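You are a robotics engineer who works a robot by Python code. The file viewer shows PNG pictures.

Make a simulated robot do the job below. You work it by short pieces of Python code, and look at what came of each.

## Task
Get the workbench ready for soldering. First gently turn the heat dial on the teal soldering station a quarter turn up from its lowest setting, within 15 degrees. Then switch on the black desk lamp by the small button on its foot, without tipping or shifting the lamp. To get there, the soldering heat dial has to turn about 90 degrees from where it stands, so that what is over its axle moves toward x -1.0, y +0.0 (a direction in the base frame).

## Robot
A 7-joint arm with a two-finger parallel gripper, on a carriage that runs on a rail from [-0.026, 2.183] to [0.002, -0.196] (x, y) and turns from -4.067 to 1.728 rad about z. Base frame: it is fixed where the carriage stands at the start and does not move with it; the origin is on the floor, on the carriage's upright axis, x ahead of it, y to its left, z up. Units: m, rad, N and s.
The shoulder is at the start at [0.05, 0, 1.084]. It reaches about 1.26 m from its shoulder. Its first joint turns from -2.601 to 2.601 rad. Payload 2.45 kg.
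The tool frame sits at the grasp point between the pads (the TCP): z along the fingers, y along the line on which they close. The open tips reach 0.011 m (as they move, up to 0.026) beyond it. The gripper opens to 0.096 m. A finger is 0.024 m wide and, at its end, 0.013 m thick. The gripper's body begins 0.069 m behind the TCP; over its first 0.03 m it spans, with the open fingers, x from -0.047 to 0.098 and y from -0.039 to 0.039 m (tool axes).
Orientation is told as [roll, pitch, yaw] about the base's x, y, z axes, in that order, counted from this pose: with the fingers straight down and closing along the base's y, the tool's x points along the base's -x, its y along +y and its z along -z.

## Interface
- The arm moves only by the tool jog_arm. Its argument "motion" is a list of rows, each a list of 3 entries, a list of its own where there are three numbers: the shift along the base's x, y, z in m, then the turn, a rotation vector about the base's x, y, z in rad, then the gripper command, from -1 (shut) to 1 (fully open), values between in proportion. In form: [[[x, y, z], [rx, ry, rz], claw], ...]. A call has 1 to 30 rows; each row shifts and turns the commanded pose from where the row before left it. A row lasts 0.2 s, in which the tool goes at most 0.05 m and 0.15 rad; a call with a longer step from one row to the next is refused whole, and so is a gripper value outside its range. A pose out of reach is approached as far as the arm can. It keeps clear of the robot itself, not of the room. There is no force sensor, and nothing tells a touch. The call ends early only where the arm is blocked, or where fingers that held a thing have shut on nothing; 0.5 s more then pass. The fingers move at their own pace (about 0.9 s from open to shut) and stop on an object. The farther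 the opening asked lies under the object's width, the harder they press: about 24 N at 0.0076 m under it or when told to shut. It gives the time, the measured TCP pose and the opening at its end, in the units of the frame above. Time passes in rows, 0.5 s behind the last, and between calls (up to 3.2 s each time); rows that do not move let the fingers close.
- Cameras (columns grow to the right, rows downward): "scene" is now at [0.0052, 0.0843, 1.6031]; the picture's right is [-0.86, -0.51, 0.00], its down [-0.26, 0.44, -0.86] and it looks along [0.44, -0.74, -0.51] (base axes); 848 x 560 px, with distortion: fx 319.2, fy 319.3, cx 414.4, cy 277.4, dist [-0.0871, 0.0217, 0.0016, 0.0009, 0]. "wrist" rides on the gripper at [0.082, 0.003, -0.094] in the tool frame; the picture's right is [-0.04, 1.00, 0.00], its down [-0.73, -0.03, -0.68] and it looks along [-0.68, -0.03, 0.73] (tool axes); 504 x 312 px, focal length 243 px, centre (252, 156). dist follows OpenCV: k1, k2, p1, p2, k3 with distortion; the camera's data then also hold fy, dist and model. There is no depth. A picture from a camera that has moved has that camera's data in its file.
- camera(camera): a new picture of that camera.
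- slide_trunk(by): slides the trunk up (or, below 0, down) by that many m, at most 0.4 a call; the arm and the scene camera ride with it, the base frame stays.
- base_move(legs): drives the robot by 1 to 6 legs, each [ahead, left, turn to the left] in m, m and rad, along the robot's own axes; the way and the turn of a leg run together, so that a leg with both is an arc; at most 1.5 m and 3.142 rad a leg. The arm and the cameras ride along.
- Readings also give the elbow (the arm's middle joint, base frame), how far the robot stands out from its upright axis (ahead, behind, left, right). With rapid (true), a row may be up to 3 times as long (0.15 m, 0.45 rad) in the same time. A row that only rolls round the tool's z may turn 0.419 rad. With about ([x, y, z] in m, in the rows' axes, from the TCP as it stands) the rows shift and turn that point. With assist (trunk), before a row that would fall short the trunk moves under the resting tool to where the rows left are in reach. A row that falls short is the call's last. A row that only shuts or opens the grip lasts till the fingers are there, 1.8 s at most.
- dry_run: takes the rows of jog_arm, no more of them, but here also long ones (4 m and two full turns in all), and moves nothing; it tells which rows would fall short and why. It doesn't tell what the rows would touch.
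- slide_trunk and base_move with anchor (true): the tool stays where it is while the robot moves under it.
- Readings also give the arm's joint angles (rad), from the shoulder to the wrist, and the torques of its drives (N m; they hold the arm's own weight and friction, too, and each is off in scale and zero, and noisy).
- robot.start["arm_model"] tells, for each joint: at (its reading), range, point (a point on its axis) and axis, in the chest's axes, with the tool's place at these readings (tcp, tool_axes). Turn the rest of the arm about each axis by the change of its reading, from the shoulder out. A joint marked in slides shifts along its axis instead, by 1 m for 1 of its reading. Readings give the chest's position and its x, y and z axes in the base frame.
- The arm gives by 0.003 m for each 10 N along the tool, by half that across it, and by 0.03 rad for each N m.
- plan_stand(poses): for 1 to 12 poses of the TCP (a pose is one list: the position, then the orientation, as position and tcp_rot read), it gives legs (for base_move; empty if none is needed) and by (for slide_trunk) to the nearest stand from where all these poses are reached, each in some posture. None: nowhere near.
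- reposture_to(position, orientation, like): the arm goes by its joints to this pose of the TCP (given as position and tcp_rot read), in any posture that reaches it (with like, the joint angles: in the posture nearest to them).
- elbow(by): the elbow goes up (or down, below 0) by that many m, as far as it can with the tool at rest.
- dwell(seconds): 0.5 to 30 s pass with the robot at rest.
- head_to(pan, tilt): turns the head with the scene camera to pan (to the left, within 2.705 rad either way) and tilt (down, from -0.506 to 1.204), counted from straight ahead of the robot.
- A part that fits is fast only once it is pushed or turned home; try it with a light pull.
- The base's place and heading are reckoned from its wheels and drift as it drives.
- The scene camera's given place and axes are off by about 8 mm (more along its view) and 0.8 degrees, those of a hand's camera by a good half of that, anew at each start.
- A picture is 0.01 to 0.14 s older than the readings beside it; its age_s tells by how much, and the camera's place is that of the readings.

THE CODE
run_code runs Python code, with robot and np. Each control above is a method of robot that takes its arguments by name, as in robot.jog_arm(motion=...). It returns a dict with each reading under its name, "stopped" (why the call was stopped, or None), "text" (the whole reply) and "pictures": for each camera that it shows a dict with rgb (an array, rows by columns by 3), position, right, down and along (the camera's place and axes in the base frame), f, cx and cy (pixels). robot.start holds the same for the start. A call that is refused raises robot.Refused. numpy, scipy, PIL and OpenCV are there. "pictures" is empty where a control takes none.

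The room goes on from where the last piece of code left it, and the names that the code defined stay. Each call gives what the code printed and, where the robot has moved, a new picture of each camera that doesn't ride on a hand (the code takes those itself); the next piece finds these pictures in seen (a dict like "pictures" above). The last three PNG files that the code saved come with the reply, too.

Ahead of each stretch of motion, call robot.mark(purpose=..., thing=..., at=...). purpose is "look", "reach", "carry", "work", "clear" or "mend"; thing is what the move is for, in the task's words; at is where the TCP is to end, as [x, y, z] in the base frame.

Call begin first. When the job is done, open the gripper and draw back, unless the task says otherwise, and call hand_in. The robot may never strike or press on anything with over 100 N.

Request:
begin()

```text
The code runs in /workdir/runs/start0.
time: 0.0
position: [0.1628, -0.6398, 1.0645]
tcp_rot: [-0.001, 0.002, 0.0]
opening: 0.0959
joint angles: [1.396, 1.866, 0.11, 0.11, 0.0, -1.866, -1.396]
joint torques: [2.12, 12.11, 12.85, 10.01, -0.21, -0.14, -0.21]
elbow: [0.1452, -0.5468, 1.2518]
trunk travel left (down, up): [-0.589, 0.121]
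robot x, y, heading: [-0.004, -0.0001, -0.001]
stands out: [0.218, 0.218, 2.395, 0.709]
chest position: [0.0013, 0.0001, 1.0845]
chest axes: [[1.0, 0.0, 0.0], [0.0, 1.0, 0.0], [0.0, 0.0, 1.0]]
head pan, tilt: [-1.04, 0.531]
at 0 s; pictures: scene
```

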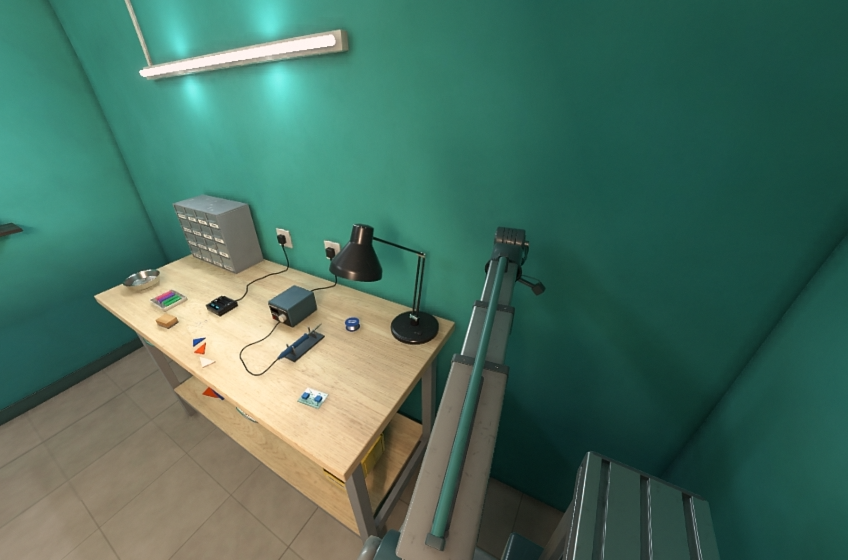

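```python
import numpy as np, cv2
from PIL import Image
s=robot.start
for k,v in s.items():
    if k not in('pictures',): print(k,':',v)
for k,p in s['pictures'].items():
    print(k,{a:b for a,b in p.items() if a!='rgb'})
p=s['pictures']['scene']
im=Image.fromarray(p['rgb'])
im.crop((220,200,480,420)).resize((1300,1100),Image.LANCZOS).save('a.png')
w=robot.camera(camera='wrist')
print(w['text'])
Image.fromarray(w['pictures']['wrist']['rgb']).save('w.png')
```

```text
stopped : None
text : time: 0.0
position: [0.1628, -0.6398, 1.0645]
tcp_rot: [-0.001, 0.002, 0.0]
opening: 0.0959
joint angles: [1.396, 1.866, 0.11, 0.11, 0.0, -1.866, -1.396]
joint torques: [2.12, 12.11, 12.85, 10.01, -0.21, -0.14, -0.21]
elbow: [0.1452, -0.5468, 1.2518]
trunk travel left (down, up): [-0.589, 0.121]
robot x, y, heading: [-0.004, -0.0001, -0.001]
stands out: [0.218, 0.218, 2.395, 0.709]
chest position: [0.0013, 0.0001, 1.0845]
chest axes: [[1.0, 0.0, 0.0], [0.0, 1.0, 0.0], [0.0, 0.0, 1.0]]
head pan, tilt: [-1.04, 0.531]
time : 0.0
position : [0.1628, -0.6398, 1.0645]
tcp_rot : [-0.001, 0.002, 0.0]
opening : 0.0959
joint angles : [1.396, 1.866, 0.11, 0.11, 0.0, -1.866, -1.396]
joint torques : [2.12, 12.11, 12.85, 10.01, -0.21, -0.14, -0.21]
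elbow : [0.1452, -0.5468, 1.2518]
trunk travel left (down, up) : [-0.589, 0.121]
robot x, y, heading : [-0.004, -0.0001, -0.001]
stands out : [0.218, 0.218, 2.395, 0.709]
chest position : [0.0013, 0.0001, 1.0845]
chest axes : [[1.0, 0.0, 0.0], [0.0, 1.0, 0.0], [0.0, 0.0, 1.0]]
head pan, tilt : [-1.04, 0.531]
arm_model : {'at': [1.39574, 1.86558, 0.10926, 0.10926, 0.0, -1.86558, -1.39591], 'range': [[-2.56563, 2.56563], [0.66323, 2.40855], [0.0, 0.29671], [0.0, 0.29671], [-2.86234, 2.86234], [-2.00713, 2.00713], [-3.00197, 3.00197]], 'point': [[0.05, 0.0, -0.13], [0.05, 0.0, 0.0], [0.1248, -0.4233, 0.1305], [0.1464, -0.545, 0.168], [0.1464, -0.545, 0.168], [0.163, -0.6392, 0.1971], [0.163, -0.6392, 0.1321]], 'axis': [[0.0, 0.0, -1.0], [-0.9847, -0.1741, 0.0], [0.1666, -0.9423, 0.2905], [0.1666, -0.9423, 0.2905], [0.1666, -0.9423, 0.2905], [-0.9847, -0.1741, 0.0], [-0.0001, 0.0, -1.0]], 'slides': [False, False, True, True, False, False, False], 'tcp': [0.163, -0.6392, -0.0195], 'tool_axes': [[-1.0, -0.0001, 0.0001], [-0.0001, 1.0, 0.0], [-0.0001, 0.0, -1.0]]}
scene {'position': array([0.0052, 0.0843, 1.6031]), 'right': array([-0.8629, -0.5054,  0.    ]), 'down': array([-0.2558,  0.4367, -0.8625]), 'along': array([ 0.4359, -0.7442, -0.5061]), 'f': 319.2, 'cx': 414.4, 'cy': 277.4, 'fy': 319.3, 'dist': array([-0.0871,  0.0217,  0.0016,  0.0009,  0.    ]), 'model': 'radial', 'age_s': 0.049}
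wrist {'position': array([ 0.0802, -0.6349,  1.157 ]), 'right': array([ 4.070e-02,  9.992e-01, -4.000e-04]), 'down': array([ 0.7338, -0.0296,  0.6787]), 'along': array([ 0.6782, -0.0279, -0.7344]), 'f': 243.0, 'cx': 252.0, 'cy': 156.0, 'age_s': 0.033}
taken
at 0 s; pictures: a.png, w.png
```

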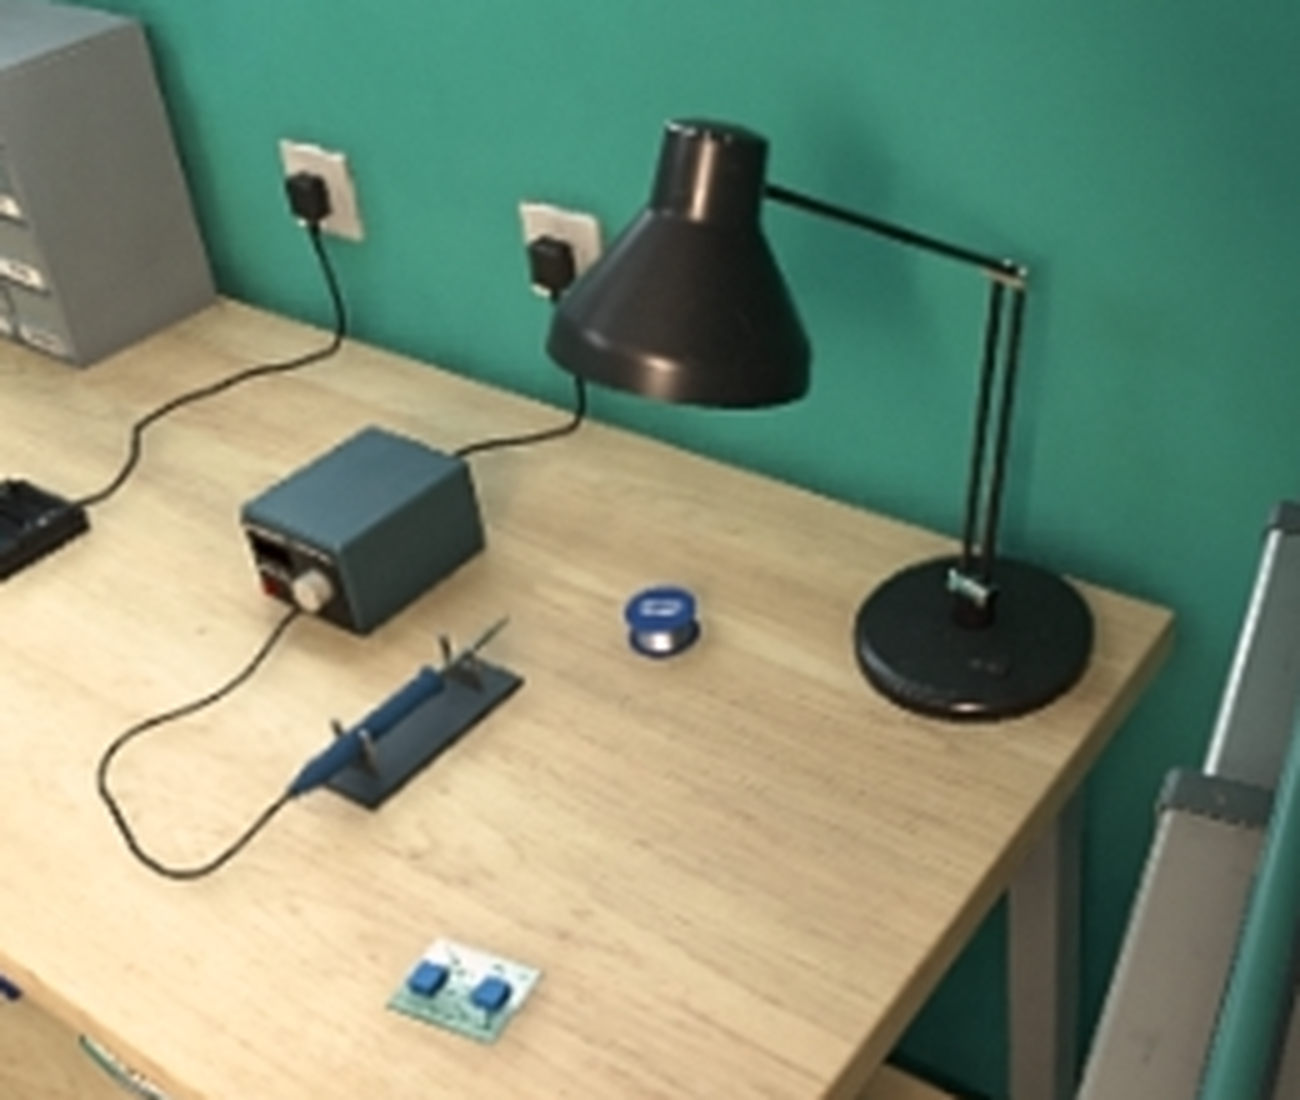

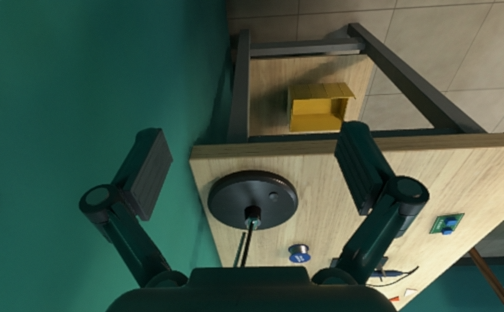

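```python
S0=robot.start['pictures']['scene']; W0=w['pictures']['wrist']
def K(p): return np.array([[p['f'],0,p['cx']],[0,p.get('fy',p['f']),p['cy']],[0,0,1.]])
def Rc(p): return np.array([p['right'],p['down'],p['along']]).T
def ray(p,u,v):
    d=p.get('dist',None)
    if d is not None:
        x,y=cv2.undistortPointsIter(np.array([[[u,v]]],float),K(p),np.array(d,float),None,None,(3,100,1e-9))[0,0]
    else: x,y=(u-p['cx'])/p['f'],(v-p['cy'])/p['f']
    r=Rc(p)@np.array([x,y,1.]); return np.array(p['position'],float),r/np.linalg.norm(r)
def proj(p,X):
    X=np.atleast_2d(X).astype(float); c=(X-p['position'])@Rc(p)
    d=p.get('dist',np.zeros(5))
    return cv2.projectPoints(c,np.zeros(3),np.zeros(3),K(p),np.array(d,float))[0][:,0]
def tri(*obs):
    A=np.zeros((3,3));b=np.zeros(3);rs=[ray(*o) for o in obs]
    for o,d in rs:
        M=np.eye(3)-np.outer(d,d);A+=M;b+=M@o
    X=np.linalg.solve(A,b)
    return X,[float(np.linalg.norm(np.cross(X-o,d))) for o,d in rs]
def onplane(p,u,v,val,ax=2):
    o,d=ray(p,u,v);return o+d*(val-o[ax])/d[ax]
def zoom(p,box,k,name,gain=1.0,gamma=1.0,grid=10):
    a=p['rgb'][box[1]:box[3],box[0]:box[2]].astype(float)/255
    a=(np.clip(a*gain,0,1)**gamma*255).astype(np.uint8)
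    a=cv2.resize(a,None,fx=k,fy=k,interpolation=cv2.INTER_CUBIC)
    for x in range(-(-box[0]//grid)*grid,box[2],grid):
        X=int((x-box[0]+.5)*k);cv2.line(a,(X,0),(X,8),(255,255,0),1);cv2.putText(a,str(x),(X-12,20),0,.38,(255,255,0),1)
        for y in range(-(-box[1]//grid)*grid,box[3],grid):
            cv2.circle(a,(X,int((y-box[1]+.5)*k)),1,(255,0,255),-1)
    for y in range(-(-box[1]//grid)*grid,box[3],grid):
        Y=int((y-box[1]+.5)*k);cv2.line(a,(0,Y),(8,Y),(255,255,0),1);cv2.putText(a,str(y),(10,Y+4),0,.38,(255,255,0),1)
    Image.fromarray(a).save(name)
np.set_printoptions(precision=4,suppress=True)
zoom(S0,(335,290,465,360),9,'a.png',gamma=.7)
zoom(W0,(180,130,340,280),7,'b.png',gamma=.7)
zoom(S0,(255,275,335,345),14,'c.png',gamma=.8)
```

```text
at 0 s; pictures: a.png, b.png, c.png
```

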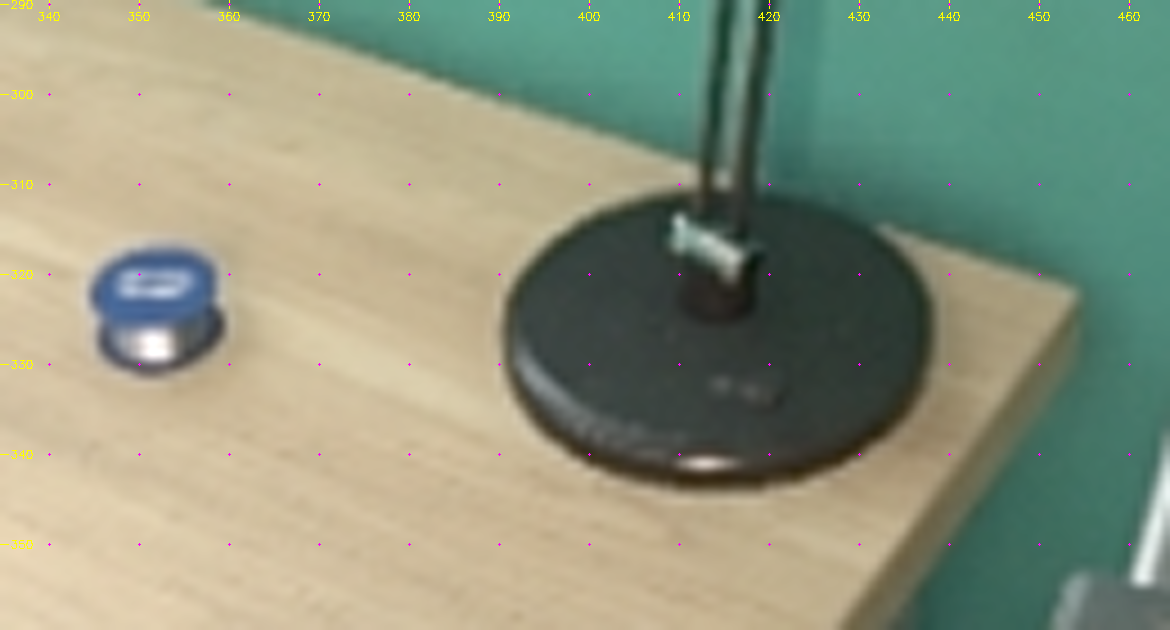

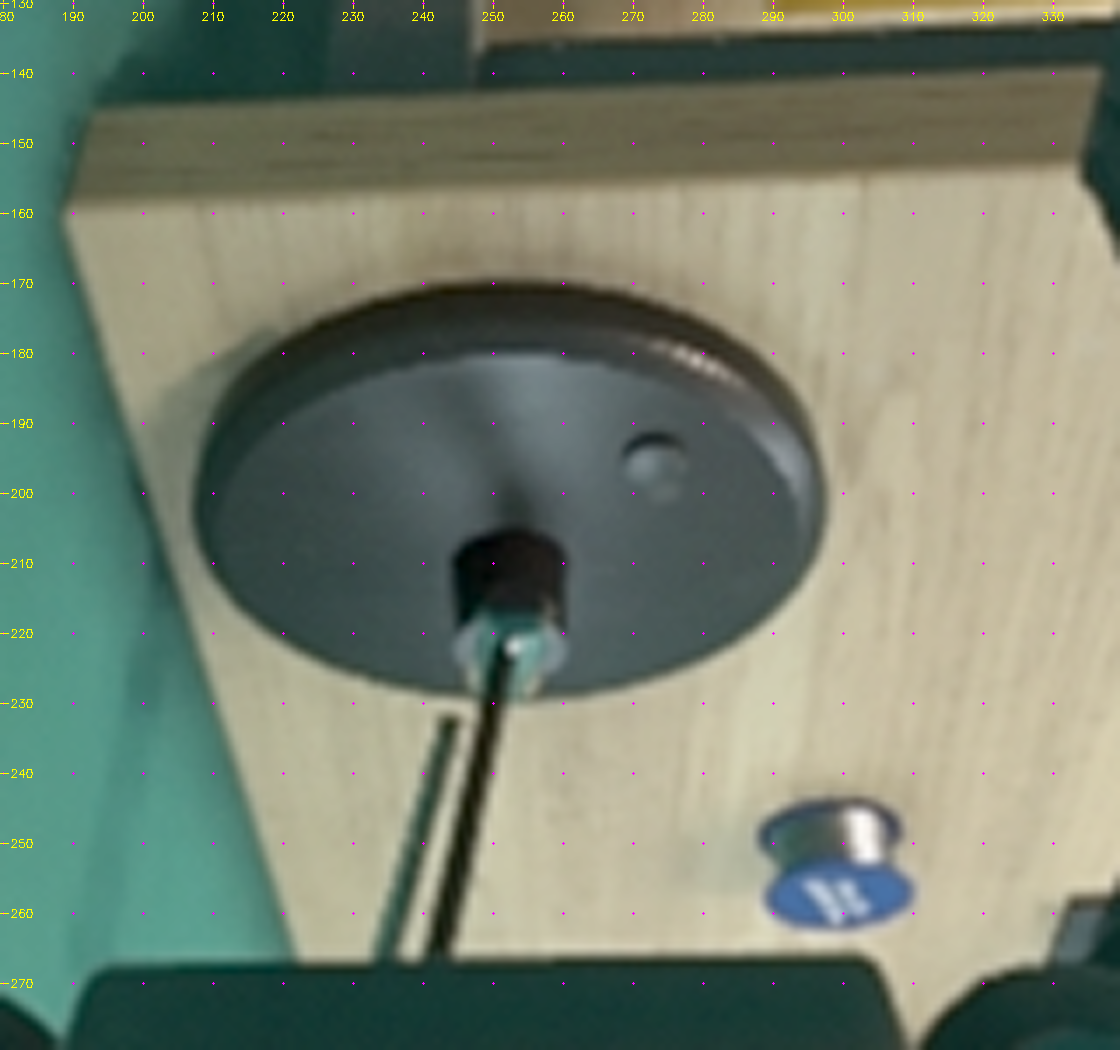

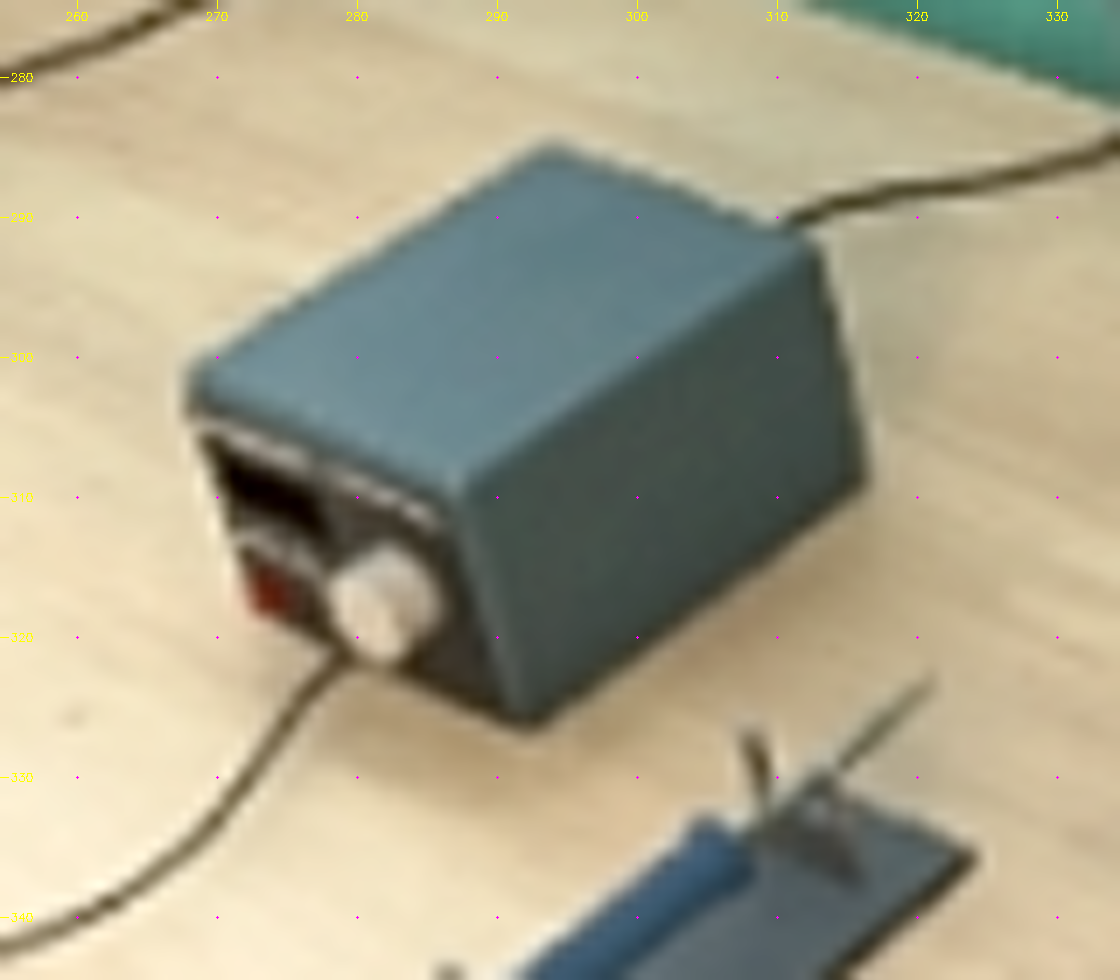

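```python
print('corner',tri((S0,454.3,321.7),(W0,188.5,159)))
print('spool',tri((S0,351.7,321.3),(W0,299.5,257.3)))
print('button',tri((S0,417,332),(W0,273.3,197)))
print('pcb',tri((S0,313,398),(W0,447,224)))
```

```text
corner (array([ 0.3244, -0.74  ,  0.9048]), [0.0072197253582500735, 0.00721972535824984])
spool (array([ 0.6275, -0.5524,  0.9139]), [0.006126100575015694, 0.0061261005750157934])
button (array([ 0.403 , -0.6157,  0.9164]), [0.006615526845520349, 0.006615526845520458])
pcb (array([ 0.5261, -0.2636,  0.8935]), [0.0015169119829169858, 0.0015169119829169938])
at 0 s; pictures: none, as the robot has not moved
```

```python
zt=0.893
for n,(u,v) in dict(st_fr=(292.5,326.7),st_br=(316.5,309),c1=(454.3,321.7),c2=(344,477),c3=(94,296),stand1=(324,335.5),stand2=(294,361.5),stand3=(283,356),ironend=(279,358),cord1=(240,355),cord2=(256,375),cord3=(268,335),pcb=(313,398),lampf=(414,329)).items():
    print(n,onplane(S0,u,v,zt))
fr=onplane(S0,292.5,326.7,zt)
top=onplane(S0,287.5,309,fr[1],1);print('top fr',top)
for uv in[(268,301),(294,284.7),(312.5,292)]: print(onplane(S0,*uv,top[2]))
print('knob face',onplane(S0,281.3,318.3,fr[1]+.02,1))
print('knob base',onplane(S0,283,316.5,fr[1]+.002,1))
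zoom(S0,(310,210,450,350),8,'a.png',gamma=.8)
```

```text
st_fr [ 0.8144 -0.4473  0.893 ]
st_br [ 0.8178 -0.5683  0.893 ]
c1 [ 0.3367 -0.7628  0.893 ]
c2 [ 0.3176 -0.1467  0.893 ]
c3 [ 1.7303 -0.1305  0.893 ]
stand1 [ 0.6847 -0.4709  0.893 ]
stand2 [ 0.6786 -0.3329  0.893 ]
stand3 [ 0.7271 -0.331   0.893 ]
ironend [ 0.7309 -0.3183  0.893 ]
cord1 [ 0.8498 -0.2602  0.893 ]
cord2 [ 0.7333 -0.2344  0.893 ]
cord3 [ 0.8527 -0.3719  0.893 ]
pcb [ 0.5282 -0.2648  0.893 ]
lampf [ 0.4403 -0.6557  0.893 ]
top fr [ 0.8176 -0.4473  0.9686]
[ 0.9172 -0.4438  0.9686]
[ 0.9221 -0.5685  0.9686]
[ 0.8217 -0.5681  0.9686]
knob face [ 0.8366 -0.4273  0.9345]
knob base [ 0.8525 -0.4453  0.9243]
at 0 s; pictures: a.png
```

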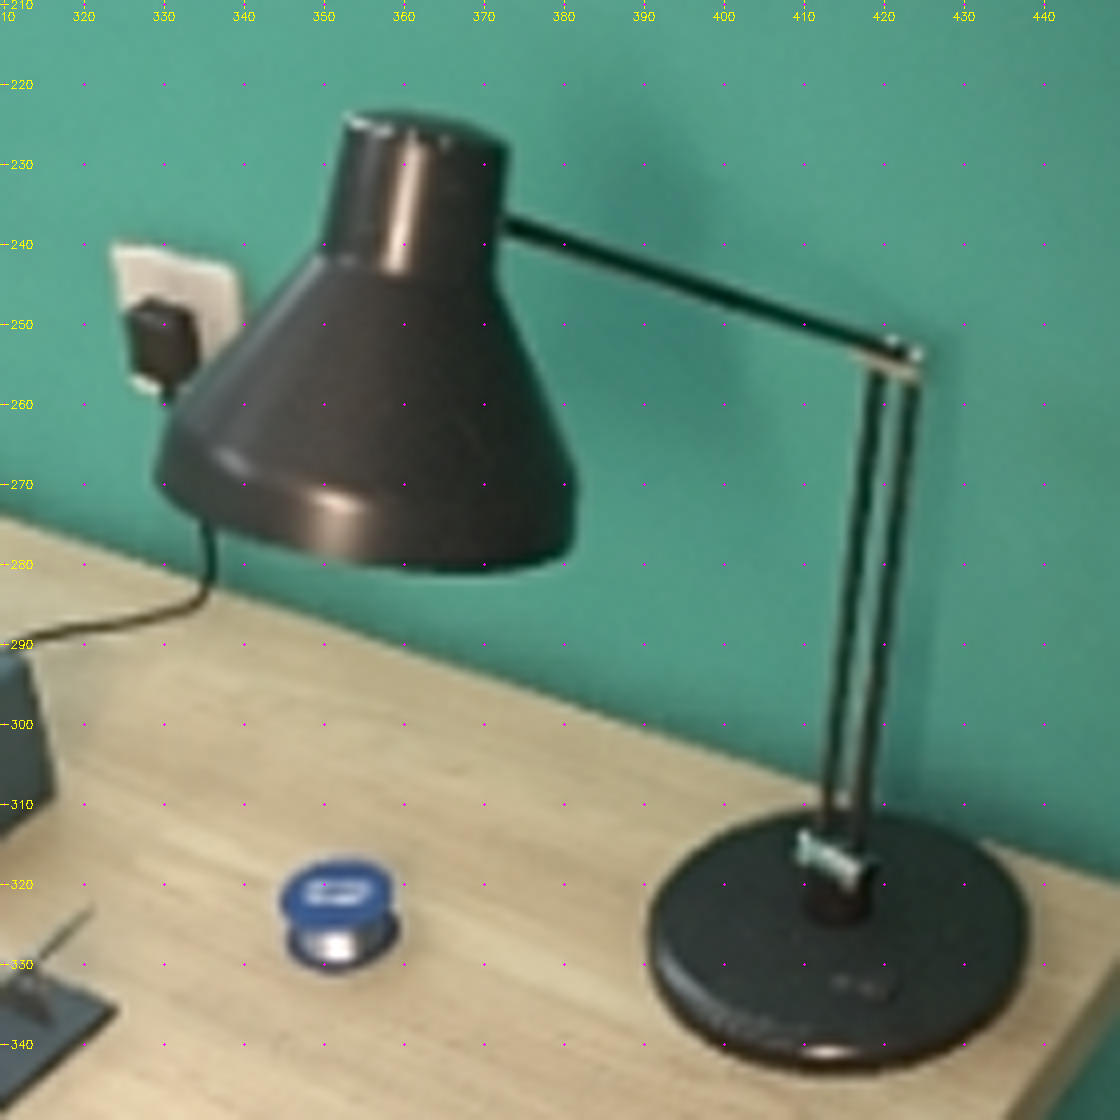

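```python
from scipy.spatial.transform import Rotation as Rot
from scipy.optimize import least_squares
for n,(u,v) in dict(pivot=(413,317),elbow=(421.5,254),headjoint=(372,237.5),headtop=(362,226),rimL=(329,270),rimR=(381,277),rimC=(355,273)).items():
    print(n,onplane(S0,u,v,0.435,0))
AM=robot.start['arm_model']
R0=np.diag([-1.,1,-1])
def Rtool(rpy): return Rot.from_euler('xyz',rpy).as_matrix()@R0
def rpy_of(R): return Rot.from_matrix(R@R0.T).as_euler('xyz')
def fk(q,chest=np.zeros(3)):
    R=np.eye(3);t=np.zeros(3);pts=[]
    for i in range(7):
        a=R@np.array(AM['axis'][i]);a/=np.linalg.norm(a);p=R@np.array(AM['point'][i])+t;d=q[i]-AM['at'][i]
        if AM['slides'][i]: t=t+a*d;p=p+a*d
        else:
            Q=Rot.from_rotvec(a*d).as_matrix();R=Q@R;t=Q@(t-p)+p
        pts.append(p+chest)
    return R@np.array(AM['tcp'])+t+chest,R@np.array(AM['tool_axes']).T,np.array(pts)
def Rknob(tilt,phi):
    z=np.array([0,-np.cos(tilt),-np.sin(tilt)]);x=np.array([0,-np.sin(tilt),np.cos(tilt)]);y=np.cross(z,x)
    return Rot.from_rotvec([0,-phi,0]).as_matrix()@np.array([x,y,z]).T
def ik(P,R,q0,chest):
    lo,hi=np.array(AM['range']).T
    f=lambda q:np.r_[fk(q,chest)[0]-P,0.3*Rot.from_matrix(fk(q,chest)[1]@R.T).as_rotvec()]
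    r=least_squares(f,np.clip(q0,lo+1e-4,hi-1e-4),bounds=(lo,hi));return r.x,np.abs(r.fun).max()
kn=np.array([0.84,-0.43,0.932])
for cy in(0,0.25,0.3):
  for ph in(-45,0,45):
    for q0 in ([.5,1.5,.2,.2,1.2,-1,0],[.5,1.5,.2,.2,-1.2,-1,0],[.5,1.5,.2,.2,-1.2,-1,-2.5]):
        q,e=ik(kn,Rknob(np.radians(30),np.radians(ph)),q0,np.array([0,cy,1.0845]))
        print(cy,ph,q,round(e,4))
```

```text
pivot [ 0.435  -0.6403  0.9571]
elbow [ 0.435  -0.6929  1.166 ]
headjoint [ 0.435  -0.455   1.3098]
headtop [ 0.435  -0.4229  1.349 ]
rimL [ 0.435  -0.3097  1.2935]
rimR [ 0.435  -0.4803  1.1909]
rimC [ 0.435  -0.3851  1.2495]
0 -45 [0.2727 1.4868 0.2216 0.2216 1.9415 1.6479 0.8332] 0.0
0 -45 [ 0.2728  1.4866  0.2216  0.2216 -1.1999 -1.6479 -2.3082] 0.0
0 -45 [ 0.2728  1.4866  0.2216  0.2216 -1.1999 -1.6479 -2.3082] 0.0
0 0 [0.2977 1.5175 0.1838 0.1838 2.1013 1.2866 1.4661] 0.0
0 0 [ 0.2978  1.5174  0.1838  0.1838 -1.0401 -1.2865 -1.6754] 0.0
0 0 [ 0.2978  1.5174  0.1838  0.1838 -1.0401 -1.2865 -1.6754] 0.0
0 45 [ 0.3276  1.4704  0.1487  0.1487 -1.1807 -0.8687 -0.8941] 0.0
0 45 [ 0.3276  1.4704  0.1487  0.1487 -1.1807 -0.8687 -0.8941] 0.0
0 45 [ 0.3276  1.4704  0.1487  0.1487 -1.1807 -0.8687 -0.8941] 0.0
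0.25 -45 [0.5167 1.4949 0.2699 0.2699 1.9252 1.4233 0.7396] 0.0
0.25 -45 [ 0.5168  1.4948  0.2699  0.2699 -1.2162 -1.4232 -2.402 ] 0.0
0.25 -45 [ 0.5168  1.4948  0.2699  0.2699 -1.2162 -1.4232 -2.402 ] 0.0
0.25 0 [0.5573 1.5235 0.236  0.236  2.1471 1.0687 1.3133] 0.0
0.25 0 [ 0.5574  1.5234  0.236   0.236  -0.9943 -1.0686 -1.8282] 0.0
0.25 0 [ 0.5574  1.5234  0.236   0.236  -0.9943 -1.0686 -1.8282] 0.0
0.25 45 [ 0.6042  1.4834  0.2052  0.2052 -1.0643 -0.6252 -1.0866] 0.0
0.25 45 [ 0.6042  1.4834  0.2052  0.2052 -1.0643 -0.6252 -1.0866] 0.0
0.25 45 [ 0.6042  1.4834  0.2052  0.2052 -1.0643 -0.6252 -1.0866] 0.0
0.3 -45 [0.5592 1.4968 0.2827 0.2827 1.9248 1.3842 0.7228] 0.0
0.3 -45 [ 0.5593  1.4967  0.2827  0.2827 -1.2166 -1.3841 -2.4187] 0.0
0.3 -45 [ 0.5593  1.4967  0.2827  0.2827 -1.2166 -1.3841 -2.4187] 0.0
0.3 0 [0.6016 1.5249 0.2497 0.2497 2.1596 1.0325 1.284 ] 0.0
0.3 0 [ 0.6017  1.5247  0.2497  0.2497 -0.9818 -1.0324 -1.8576] 0.0
0.3 0 [ 0.6017  1.5247  0.2497  0.2497 -0.9818 -1.0324 -1.8576] 0.0
0.3 45 [ 0.6501  1.4863  0.2198  0.2198 -1.0317 -0.587  -1.1311] 0.0
0.3 45 [ 0.6501  1.4863  0.2198  0.2198 -1.0317 -0.587  -1.1311] 0.0
0.3 45 [ 0.6501  1.4863  0.2198  0.2198 -1.0317 -0.587  -1.1311] 0.0
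at 0 s; pictures: none, as the robot has not moved
```

```python
LOG=[]
def snap(name=None):
    r=robot.camera(camera='wrist');p=r['pictures']['wrist']
    p['tcp']=np.array(cur['position']);p['Rt']=Rtool(cur['tcp_rot']);p['open']=cur['opening'];LOG.append(p)
    if name: Image.fromarray(p['rgb']).resize((1260,780),Image.LANCZOS).save(name)
    return p
W0['tcp']=np.array(robot.start['position']);W0['Rt']=Rtool(robot.start['tcp_rot'])
robot.mark(purpose='reach',thing='heat dial on the teal soldering station',at=[0.16,-0.39,1.065])
cur=robot.base_move(legs=[[0,0.25,0]])
print(cur['text'])
W1=snap('w.png')
```

```text
time: 2.2
position: [0.1558, -0.3897, 1.0641]
tcp_rot: [0.0, -0.001, -0.004]
opening: 0.0959
joint angles: [1.396, 1.866, 0.11, 0.11, 0.0, -1.866, -1.396]
joint torques: [2.14, 10.92, 12.36, 10.39, -0.31, -0.27, -0.13]
elbow: [0.1414, -0.2952, 1.2493]
trunk travel left (down, up): [-0.589, 0.121]
robot x, y, heading: [0.0011, 0.2475, -0.005]
stands out: [0.219, 0.219, 2.145, 0.709]
chest position: [-0.0024, 0.2508, 1.0836]
chest axes: [[1.0, -0.0061, -0.0001], [0.0061, 1.0, 0.0002], [0.0001, -0.0002, 1.0]]
head pan, tilt: [-1.04, 0.531]
at 2 s; pictures: scene, w.png
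```

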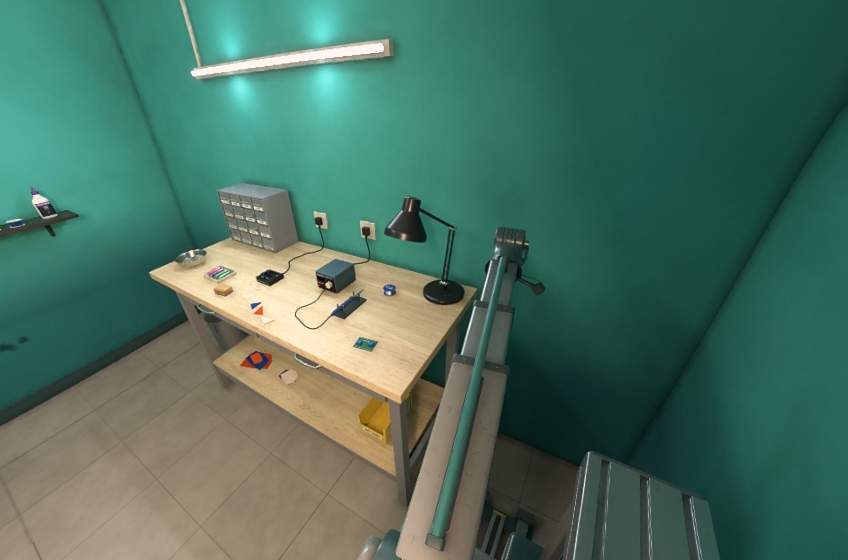

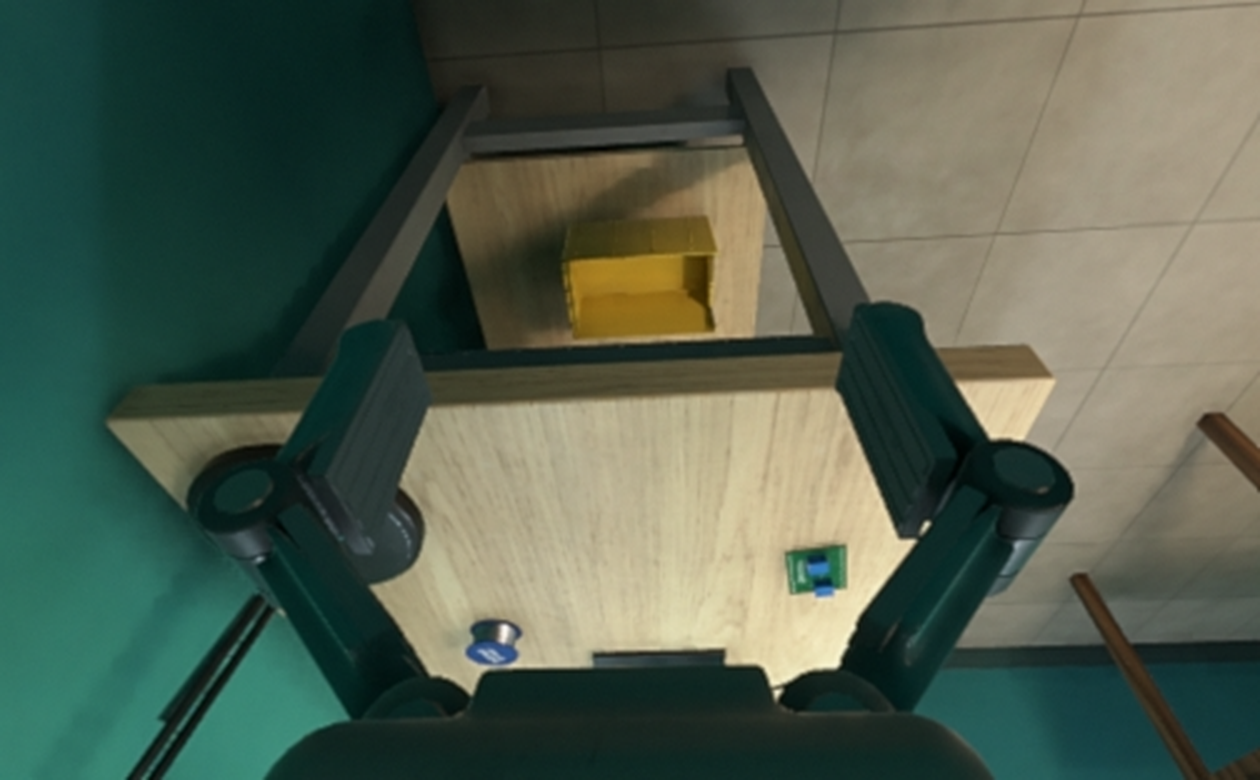

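```python
S1=seen['scene']
print({a:b for a,b in S1.items() if a!='rgb'})
zoom(S1,(305,250,375,325),14,'a.png',gamma=.8)
zoom(S1,(370,185,490,315),8,'b.png',gamma=.8)
print('corner ww',tri((W0,188.5,159),(W1,107/2.5-.3,422/2.5-.3)))
print('spool ww',tri((W0,299.5,257.3),(W1,492/2.5-.3,653/2.5-.3)))
print('pcb ww',tri((W0,447,224),(W1,817/2.5-.3,570/2.5-.3)))
```

```text
{'position': array([0.003 , 0.335 , 1.6031]), 'right': array([-0.8659, -0.5001,  0.    ]), 'down': array([-0.2532,  0.4384, -0.8624]), 'along': array([ 0.4313, -0.7468, -0.5063]), 'f': 319.2, 'cx': 414.4, 'cy': 277.4, 'fy': 319.3, 'dist': array([-0.0871,  0.0217,  0.0016,  0.0009,  0.    ]), 'model': 'radial', 'age_s': 0.044}
corner ww (array([ 0.348 , -0.7492,  0.8709]), [0.0008365128389642641, 0.0008365128389642612])
spool ww (array([ 0.6506, -0.5457,  0.8974]), [1.812794519727921e-05, 1.812794519731369e-05])
pcb ww (array([ 0.5424, -0.2483,  0.8813]), [0.0007012740107487141, 0.0007012740107485517])
at 2 s; pictures: a.png, b.png
```

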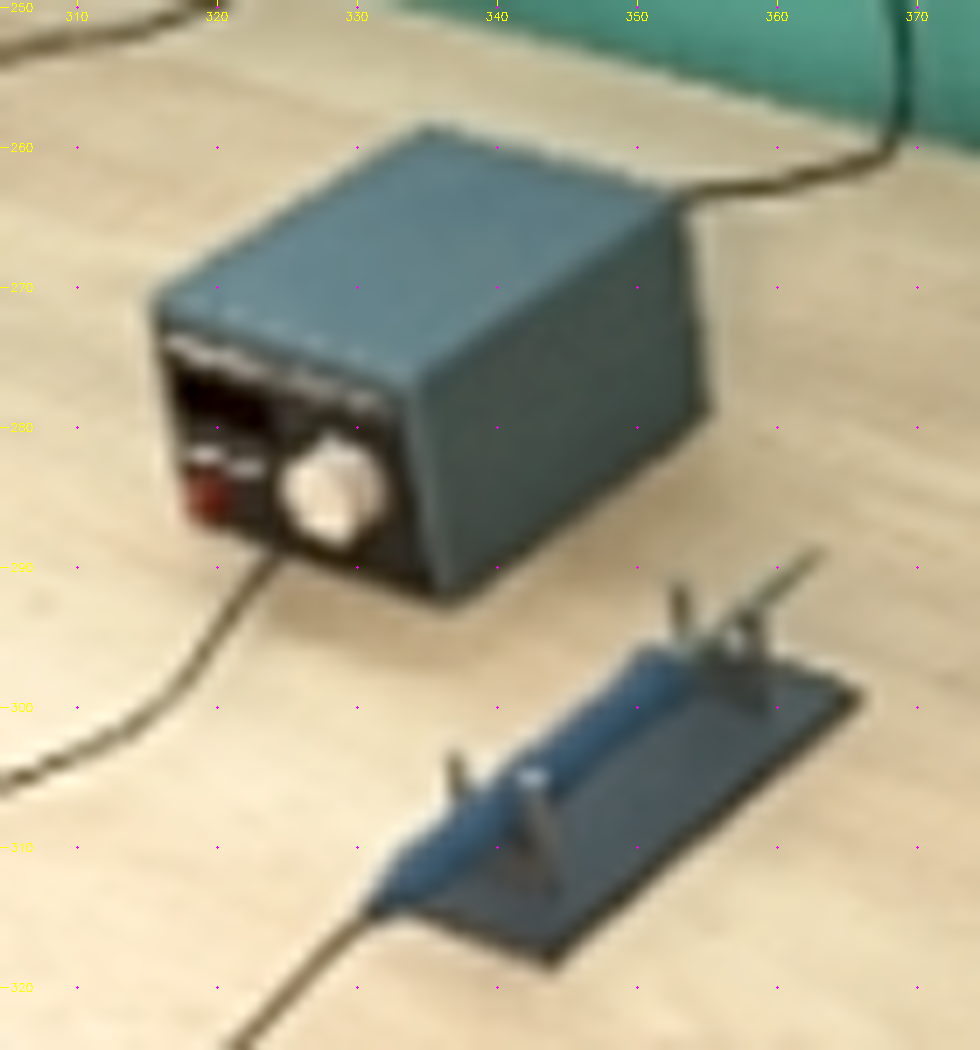

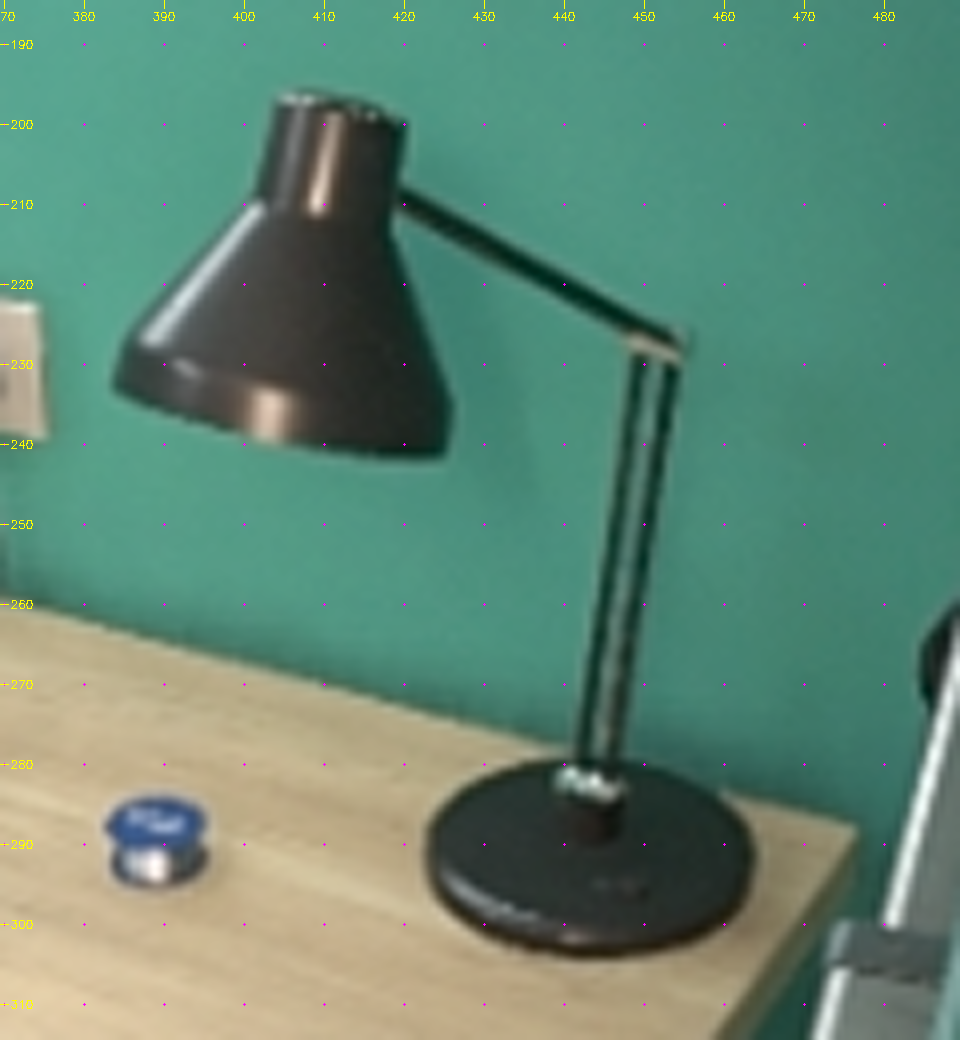

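```python
for n,a,b in [('headtop',(362.5,226),(412,197.8)),('joint',(372,237.5),(419,209)),('elbow',(421.5,254),(451.7,228)),('knob',(281.3,318.3),(327.7,284.8)),('st_fr',(292.5,326.7),(336.7,293)),('st_tfr',(287.5,309),(334,277)),('st_tfl',(268,301),(315.3,271)),('corner',(454.3,321.7),(476.7,288.3)),('spool',(351.7,321.3),(389,287.3)),('button',(417,332),(447,294.7))]:
    print(n,tri((S0,*a),(S1,*b)))
from scipy.interpolate import CubicSpline
from scipy.spatial.transform import Slerp, RotationSpline
CMD=dict(P=np.array(cur['position']),R=Rtool(cur['tcp_rot']),g=1.0)
def g_of(w): return float(np.clip(w/0.096*2-1,-1,1))
def rows_from(Ps,Rs,gs):
    rows=[];P,R=CMD['P'],CMD['R']
    for p,r,g in zip(Ps,Rs,gs):
        rows.append([(p-P).tolist(),Rot.from_matrix(r@R.T).as_rotvec().tolist(),float(g)]);P,R=p,r
    return rows
def ease(n,k=3):
    v=np.minimum(1,np.minimum(np.arange(1,n+1),np.arange(n,0,-1))/k);return np.cumsum(v)/v.sum()
def path(wps,R1,g1,n,k=3,Rmid=None):
    pts=np.array([CMD['P']]+list(wps));d=np.r_[0,np.cumsum(np.linalg.norm(np.diff(pts,axis=0),axis=1))];d/=d[-1]
    s=np.clip(ease(n,k),0,1);Ps=CubicSpline(d,pts,bc_type='natural')(s)
    if Rmid is None: Rs=Slerp([0,1],Rot.from_matrix([CMD['R'],R1]))(s).as_matrix()
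    else: Rs=Slerp(d,Rot.from_matrix([CMD['R']]+list(Rmid)+[R1]))(s).as_matrix()
    gs=CMD['g']+(g1-CMD['g'])*s
    return Ps,Rs,gs
def check(Ps,Rs,gs):
    rows=rows_from(Ps,Rs,gs)
    print('max step',max(np.linalg.norm(r[0]) for r in rows),max(np.linalg.norm(r[1]) for r in rows))
    q=np.array(cur['joint angles']);ch=np.array(cur['chest position'])
    for p,r in zip(Ps,Rs):
        q,e=ik(p,r,q,ch);pts=fk(q,ch)[2];wr=pts[5]
        seg=np.r_[np.linspace(pts[1],wr,40),np.linspace(wr,p,12),[p+r@[.082,0,-.094]]]
        print(p,'wr',wr,'q',np.round(q,2),round(e,3),'head',round(np.linalg.norm(seg-HEAD,axis=1).min(),3))
    print(robot.dry_run(motion=rows)['text'])
def go(Ps,Rs,gs,**kw):
    global cur
    cur=robot.jog_arm(motion=rows_from(Ps,Rs,gs),**kw)
    CMD.update(P=np.array(Ps[-1]),R=np.array(Rs[-1]),g=float(gs[-1]))
    print(cur['text']);print('stopped',cur['stopped'],'err',np.array(cur['position'])-CMD['P'],Rot.from_matrix(Rtool(cur['tcp_rot'])@CMD['R'].T).as_rotvec())
HEAD=np.array([0.44,-0.395,1.26])
pl=path([[0.27,-0.22,1.06],[0.46,-0.17,1.05],[0.70,-0.23,1.03],[0.83,-0.30,1.005]],Rknob(np.radians(33),np.radians(-10)),g_of(0.07),22)
check(*pl)
```

```text
headtop (array([ 0.4756, -0.4711,  1.3272]), [0.0023863526663398674, 0.002386352666339585])
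joint (array([ 0.463 , -0.4899,  1.2911]), [0.00033579640239151564, 0.00033579640239163403])
elbow (array([ 0.4424, -0.7057,  1.1591]), [0.0004775046709504868, 0.0004775046709506663])
knob (array([ 0.8534, -0.4366,  0.9242]), [0.0024559689730591335, 0.00245596897305914])
st_fr (array([ 0.8312, -0.4576,  0.8806]), [0.0017663288571795935, 0.0017663288571796985])
st_tfr (array([ 0.8335, -0.4573,  0.9575]), [0.0010349035842334444, 0.0010349035842331397])
st_tfl (array([ 0.932 , -0.4519,  0.96  ]), [0.0013944698254663877, 0.0013944698254663044])
corner (array([ 0.3364, -0.7601,  0.8956]), [0.0008261566562779611, 0.0008261566562778024])
spool (array([ 0.6391, -0.5628,  0.9117]), [0.001861132153095609, 0.001861132153095753])
button (array([ 0.4071, -0.6174,  0.9223]), [0.0008419925507115411, 0.0008419925507115078])
max step 0.04168365909005189 0.09420227988616331
[ 0.1618 -0.377   1.0639] wr [ 0.1648 -0.3745  1.2805] q [ 1.39  1.87  0.1   0.1  -0.02 -1.86 -1.41] 0.0 head 0.276
[ 0.1739 -0.3516  1.0636] wr [ 0.1833 -0.3442  1.2799] q [ 1.35  1.88  0.09  0.09 -0.05 -1.86 -1.43] 0.0 head 0.262
[ 0.1931 -0.3147  1.0631] wr [ 0.2114 -0.2992  1.2783] q [ 1.28  1.9   0.07  0.07 -0.11 -1.85 -1.46] 0.0 head 0.249
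[ 0.2142 -0.2802  1.0623] wr [ 0.2408 -0.2559  1.2759] q [ 1.21  1.91  0.06  0.06 -0.16 -1.85 -1.48] 0.0 head 0.244
[ 0.2383 -0.2491  1.0614] wr [ 0.2724 -0.2156  1.2727] q [ 1.12  1.92  0.05  0.05 -0.22 -1.84 -1.49] 0.0 head 0.246
[ 0.2663 -0.2228  1.0602] wr [ 0.3071 -0.1795  1.2685] q [ 1.03  1.92  0.04  0.04 -0.28 -1.84 -1.49] 0.0 head 0.252
[ 0.2991 -0.2021  1.0586] wr [ 0.3456 -0.1487  1.2633] q [ 0.93  1.92  0.03  0.03 -0.34 -1.83 -1.49] 0.0 head 0.26
[ 0.3359 -0.187   1.0567] wr [ 0.3872 -0.1232  1.2573] q [ 0.83  1.9   0.04  0.04 -0.4  -1.82 -1.48] 0.0 head 0.263
[ 0.3755 -0.1769  1.0546] wr [ 0.4306 -0.1026  1.2505] q [ 0.75  1.88  0.04  0.04 -0.45 -1.81 -1.48] 0.0 head 0.249
[ 0.4167 -0.1714  1.0524] wr [ 0.4746 -0.0865  1.243 ] q [ 0.67  1.86  0.05  0.05 -0.51 -1.79 -1.49] 0.0 head 0.24
[ 0.4583 -0.17    1.0501] wr [ 0.5179 -0.0745  1.2351] q [ 0.61  1.83  0.07  0.07 -0.56 -1.77 -1.51] 0.0 head 0.236
[ 0.4992 -0.1722  1.0478] wr [ 0.5595 -0.0662  1.2269] q [ 0.55  1.8   0.08  0.08 -0.61 -1.74 -1.54] 0.0 head 0.24
[ 0.5393 -0.1776  1.0455] wr [ 0.5992 -0.0613  1.2181] q [ 0.51  1.78  0.09  0.09 -0.66 -1.71 -1.57] 0.0 head 0.249
[ 0.5786 -0.1861  1.0428] wr [ 0.637  -0.0597  1.2088] q [ 0.48  1.76  0.11  0.11 -0.7  -1.68 -1.62] 0.0 head 0.264
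[ 0.6169 -0.1971  1.0397] wr [ 0.6728 -0.0611  1.1987] q [ 0.46  1.73  0.12  0.12 -0.75 -1.64 -1.66] 0.0 head 0.284
[ 0.6544 -0.2105  1.0359] wr [ 0.7067 -0.0653  1.1879] q [ 0.45  1.71  0.14  0.14 -0.79 -1.6  -1.72] 0.0 head 0.307
[ 0.6909 -0.2258  1.0313] wr [ 0.7387 -0.072   1.1761] q [ 0.44  1.69  0.15  0.15 -0.83 -1.55 -1.77] 0.0 head 0.332
[ 0.7265 -0.2429  1.0257] wr [ 0.7688 -0.081   1.1632] q [ 0.43  1.67  0.17  0.17 -0.87 -1.5  -1.82] 0.0 head 0.36
[ 0.7614 -0.2612  1.0193] wr [ 0.7973 -0.0919  1.1496] q [ 0.43  1.65  0.18  0.18 -0.9  -1.44 -1.88] 0.0 head 0.389
[ 0.7958 -0.2804  1.0123] wr [ 0.8244 -0.1045  1.1355] q [ 0.43  1.63  0.2   0.2  -0.94 -1.39 -1.93] 0.0 head 0.42
[ 0.8186 -0.2934  1.0074] wr [ 0.8419 -0.1136  1.1259] q [ 0.43  1.62  0.21  0.21 -0.96 -1.35 -1.97] 0.0 head 0.441
[ 0.83  -0.3    1.005] wr [ 0.8505 -0.1184  1.1212] q [ 0.43  1.61  0.21  0.21 -0.97 -1.33 -1.99] 0.0 head 0.449
every row is in reach
at 2 s; pictures: scene
```

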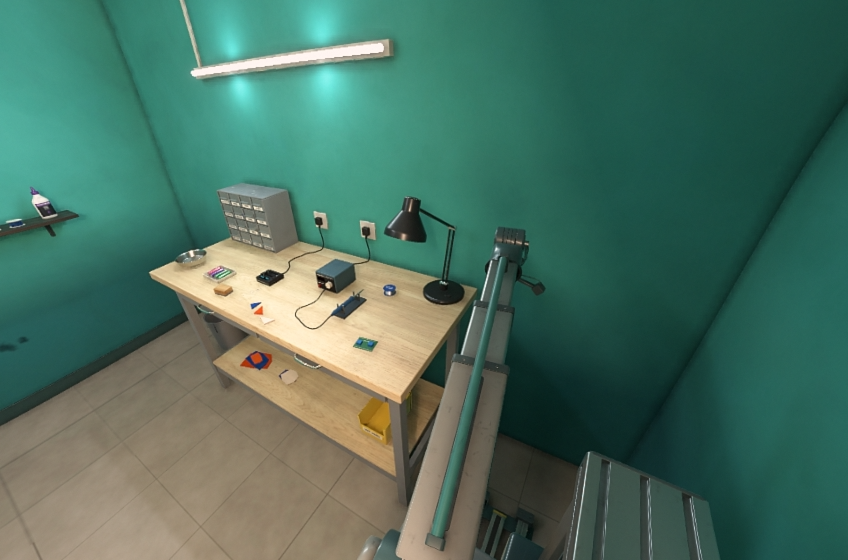

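```python
HEAD=np.array([0.46,-0.42,1.24])
pl=path([[0.27,-0.23,1.06],[0.46,-0.18,1.05],[0.70,-0.235,1.025],[0.84,-0.32,0.99]],Rknob(np.radians(30),np.radians(-10)),g_of(0.065),22)
print(robot.dry_run(motion=rows_from(*pl))['text'])
robot.mark(purpose='reach',thing='heat dial on the teal soldering station',at=[0.84,-0.32,0.99])
go(*pl)
W2=snap('w.png')
```

```text
every row is in reach
time: 7.1
position: [0.8419, -0.3188, 0.9898]
tcp_rot: [0.326, 1.026, 1.852]
opening: 0.0664
joint angles: [0.433, 1.585, 0.218, 0.218, -1.028, -1.283, -1.948]
joint torques: [2.89, 17.23, 1.29, 0.5, -1.08, 0.03, -0.23]
elbow: [0.7659, -0.087, 1.0982]
joints allow a turn about the tool's z of: [4.887, -1.047]
trunk travel left (down, up): [-0.589, 0.121]
robot x, y, heading: [0.0011, 0.2479, -0.005]
stands out: [0.912, 0.219, 2.144, 0.66]
chest position: [-0.004, 0.2523, 1.0829]
chest axes: [[1.0, -0.0061, 0.0], [0.0061, 1.0, 0.0], [0.0, 0.0, 1.0]]
head pan, tilt: [-1.04, 0.531]
stopped None err [ 0.0019  0.0012 -0.0002] [-0.0024 -0.0078  0.0002]
at 7 s; pictures: scene, w.png
```

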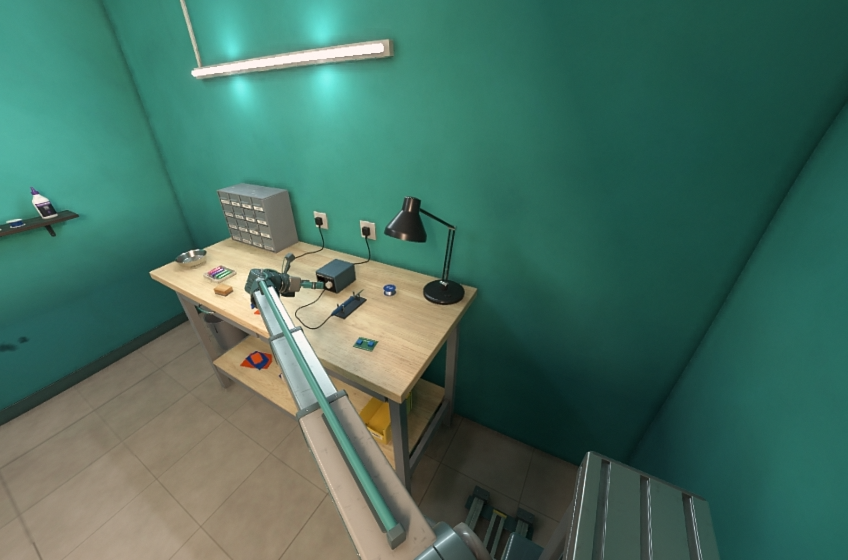

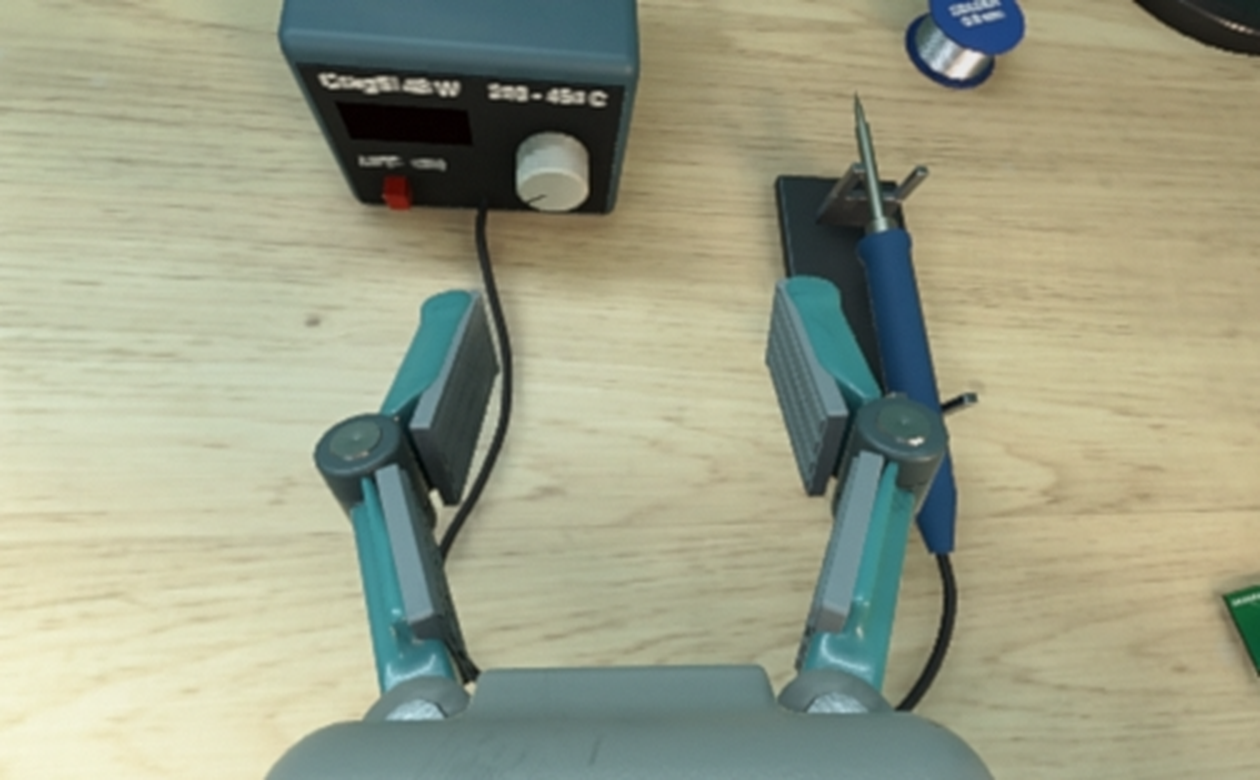

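```python
S2=seen['scene']
def avg(cam='wrist',n=8):
    ps=[robot.camera(camera=cam)['pictures'][cam] for _ in range(n)]
    p=dict(ps[-1]);p['rgb']=np.mean([q['rgb'].astype(float) for q in ps],0).round().astype(np.uint8)
    print('std',np.std([q['rgb'].astype(float) for q in ps],0).mean(), ps[0]['position'],ps[-1]['position'])
    p['tcp']=np.array(cur['position']);p['Rt']=Rtool(cur['tcp_rot']);p['open']=cur['opening']
    return p
W2=avg()
for p in (W0,W1,W2): print(p['Rt'].T@(p['position']-p['tcp']),(p['Rt'].T@Rc(p)).T.ravel())
zoom(W2,(105,0,265,100),8,'a.png',gamma=.7)
zoom(W2,(150,100,360,215),6,'b.png',gamma=.8)
zoom(W2,(300,0,420,110),9,'c.png',gamma=.8)
```

```text
std 7.984258294491183 [ 0.858  -0.2775  1.1061] [ 0.858  -0.2775  1.1061]
[ 0.0828  0.0048 -0.0923] [-0.0407  0.9992 -0.0007 -0.7324 -0.0303 -0.6801 -0.6797 -0.0272  0.7331]
[ 0.0822  0.0048 -0.0922] [-0.0427  0.9991  0.0005 -0.7344 -0.031  -0.6781 -0.6774 -0.0293  0.7351]
[ 0.0812  0.0034 -0.0942] [-0.0405  0.9992 -0.0027 -0.7334 -0.0314 -0.6791 -0.6786 -0.0256  0.734 ]
at 7 s; pictures: a.png, b.png, c.png
```

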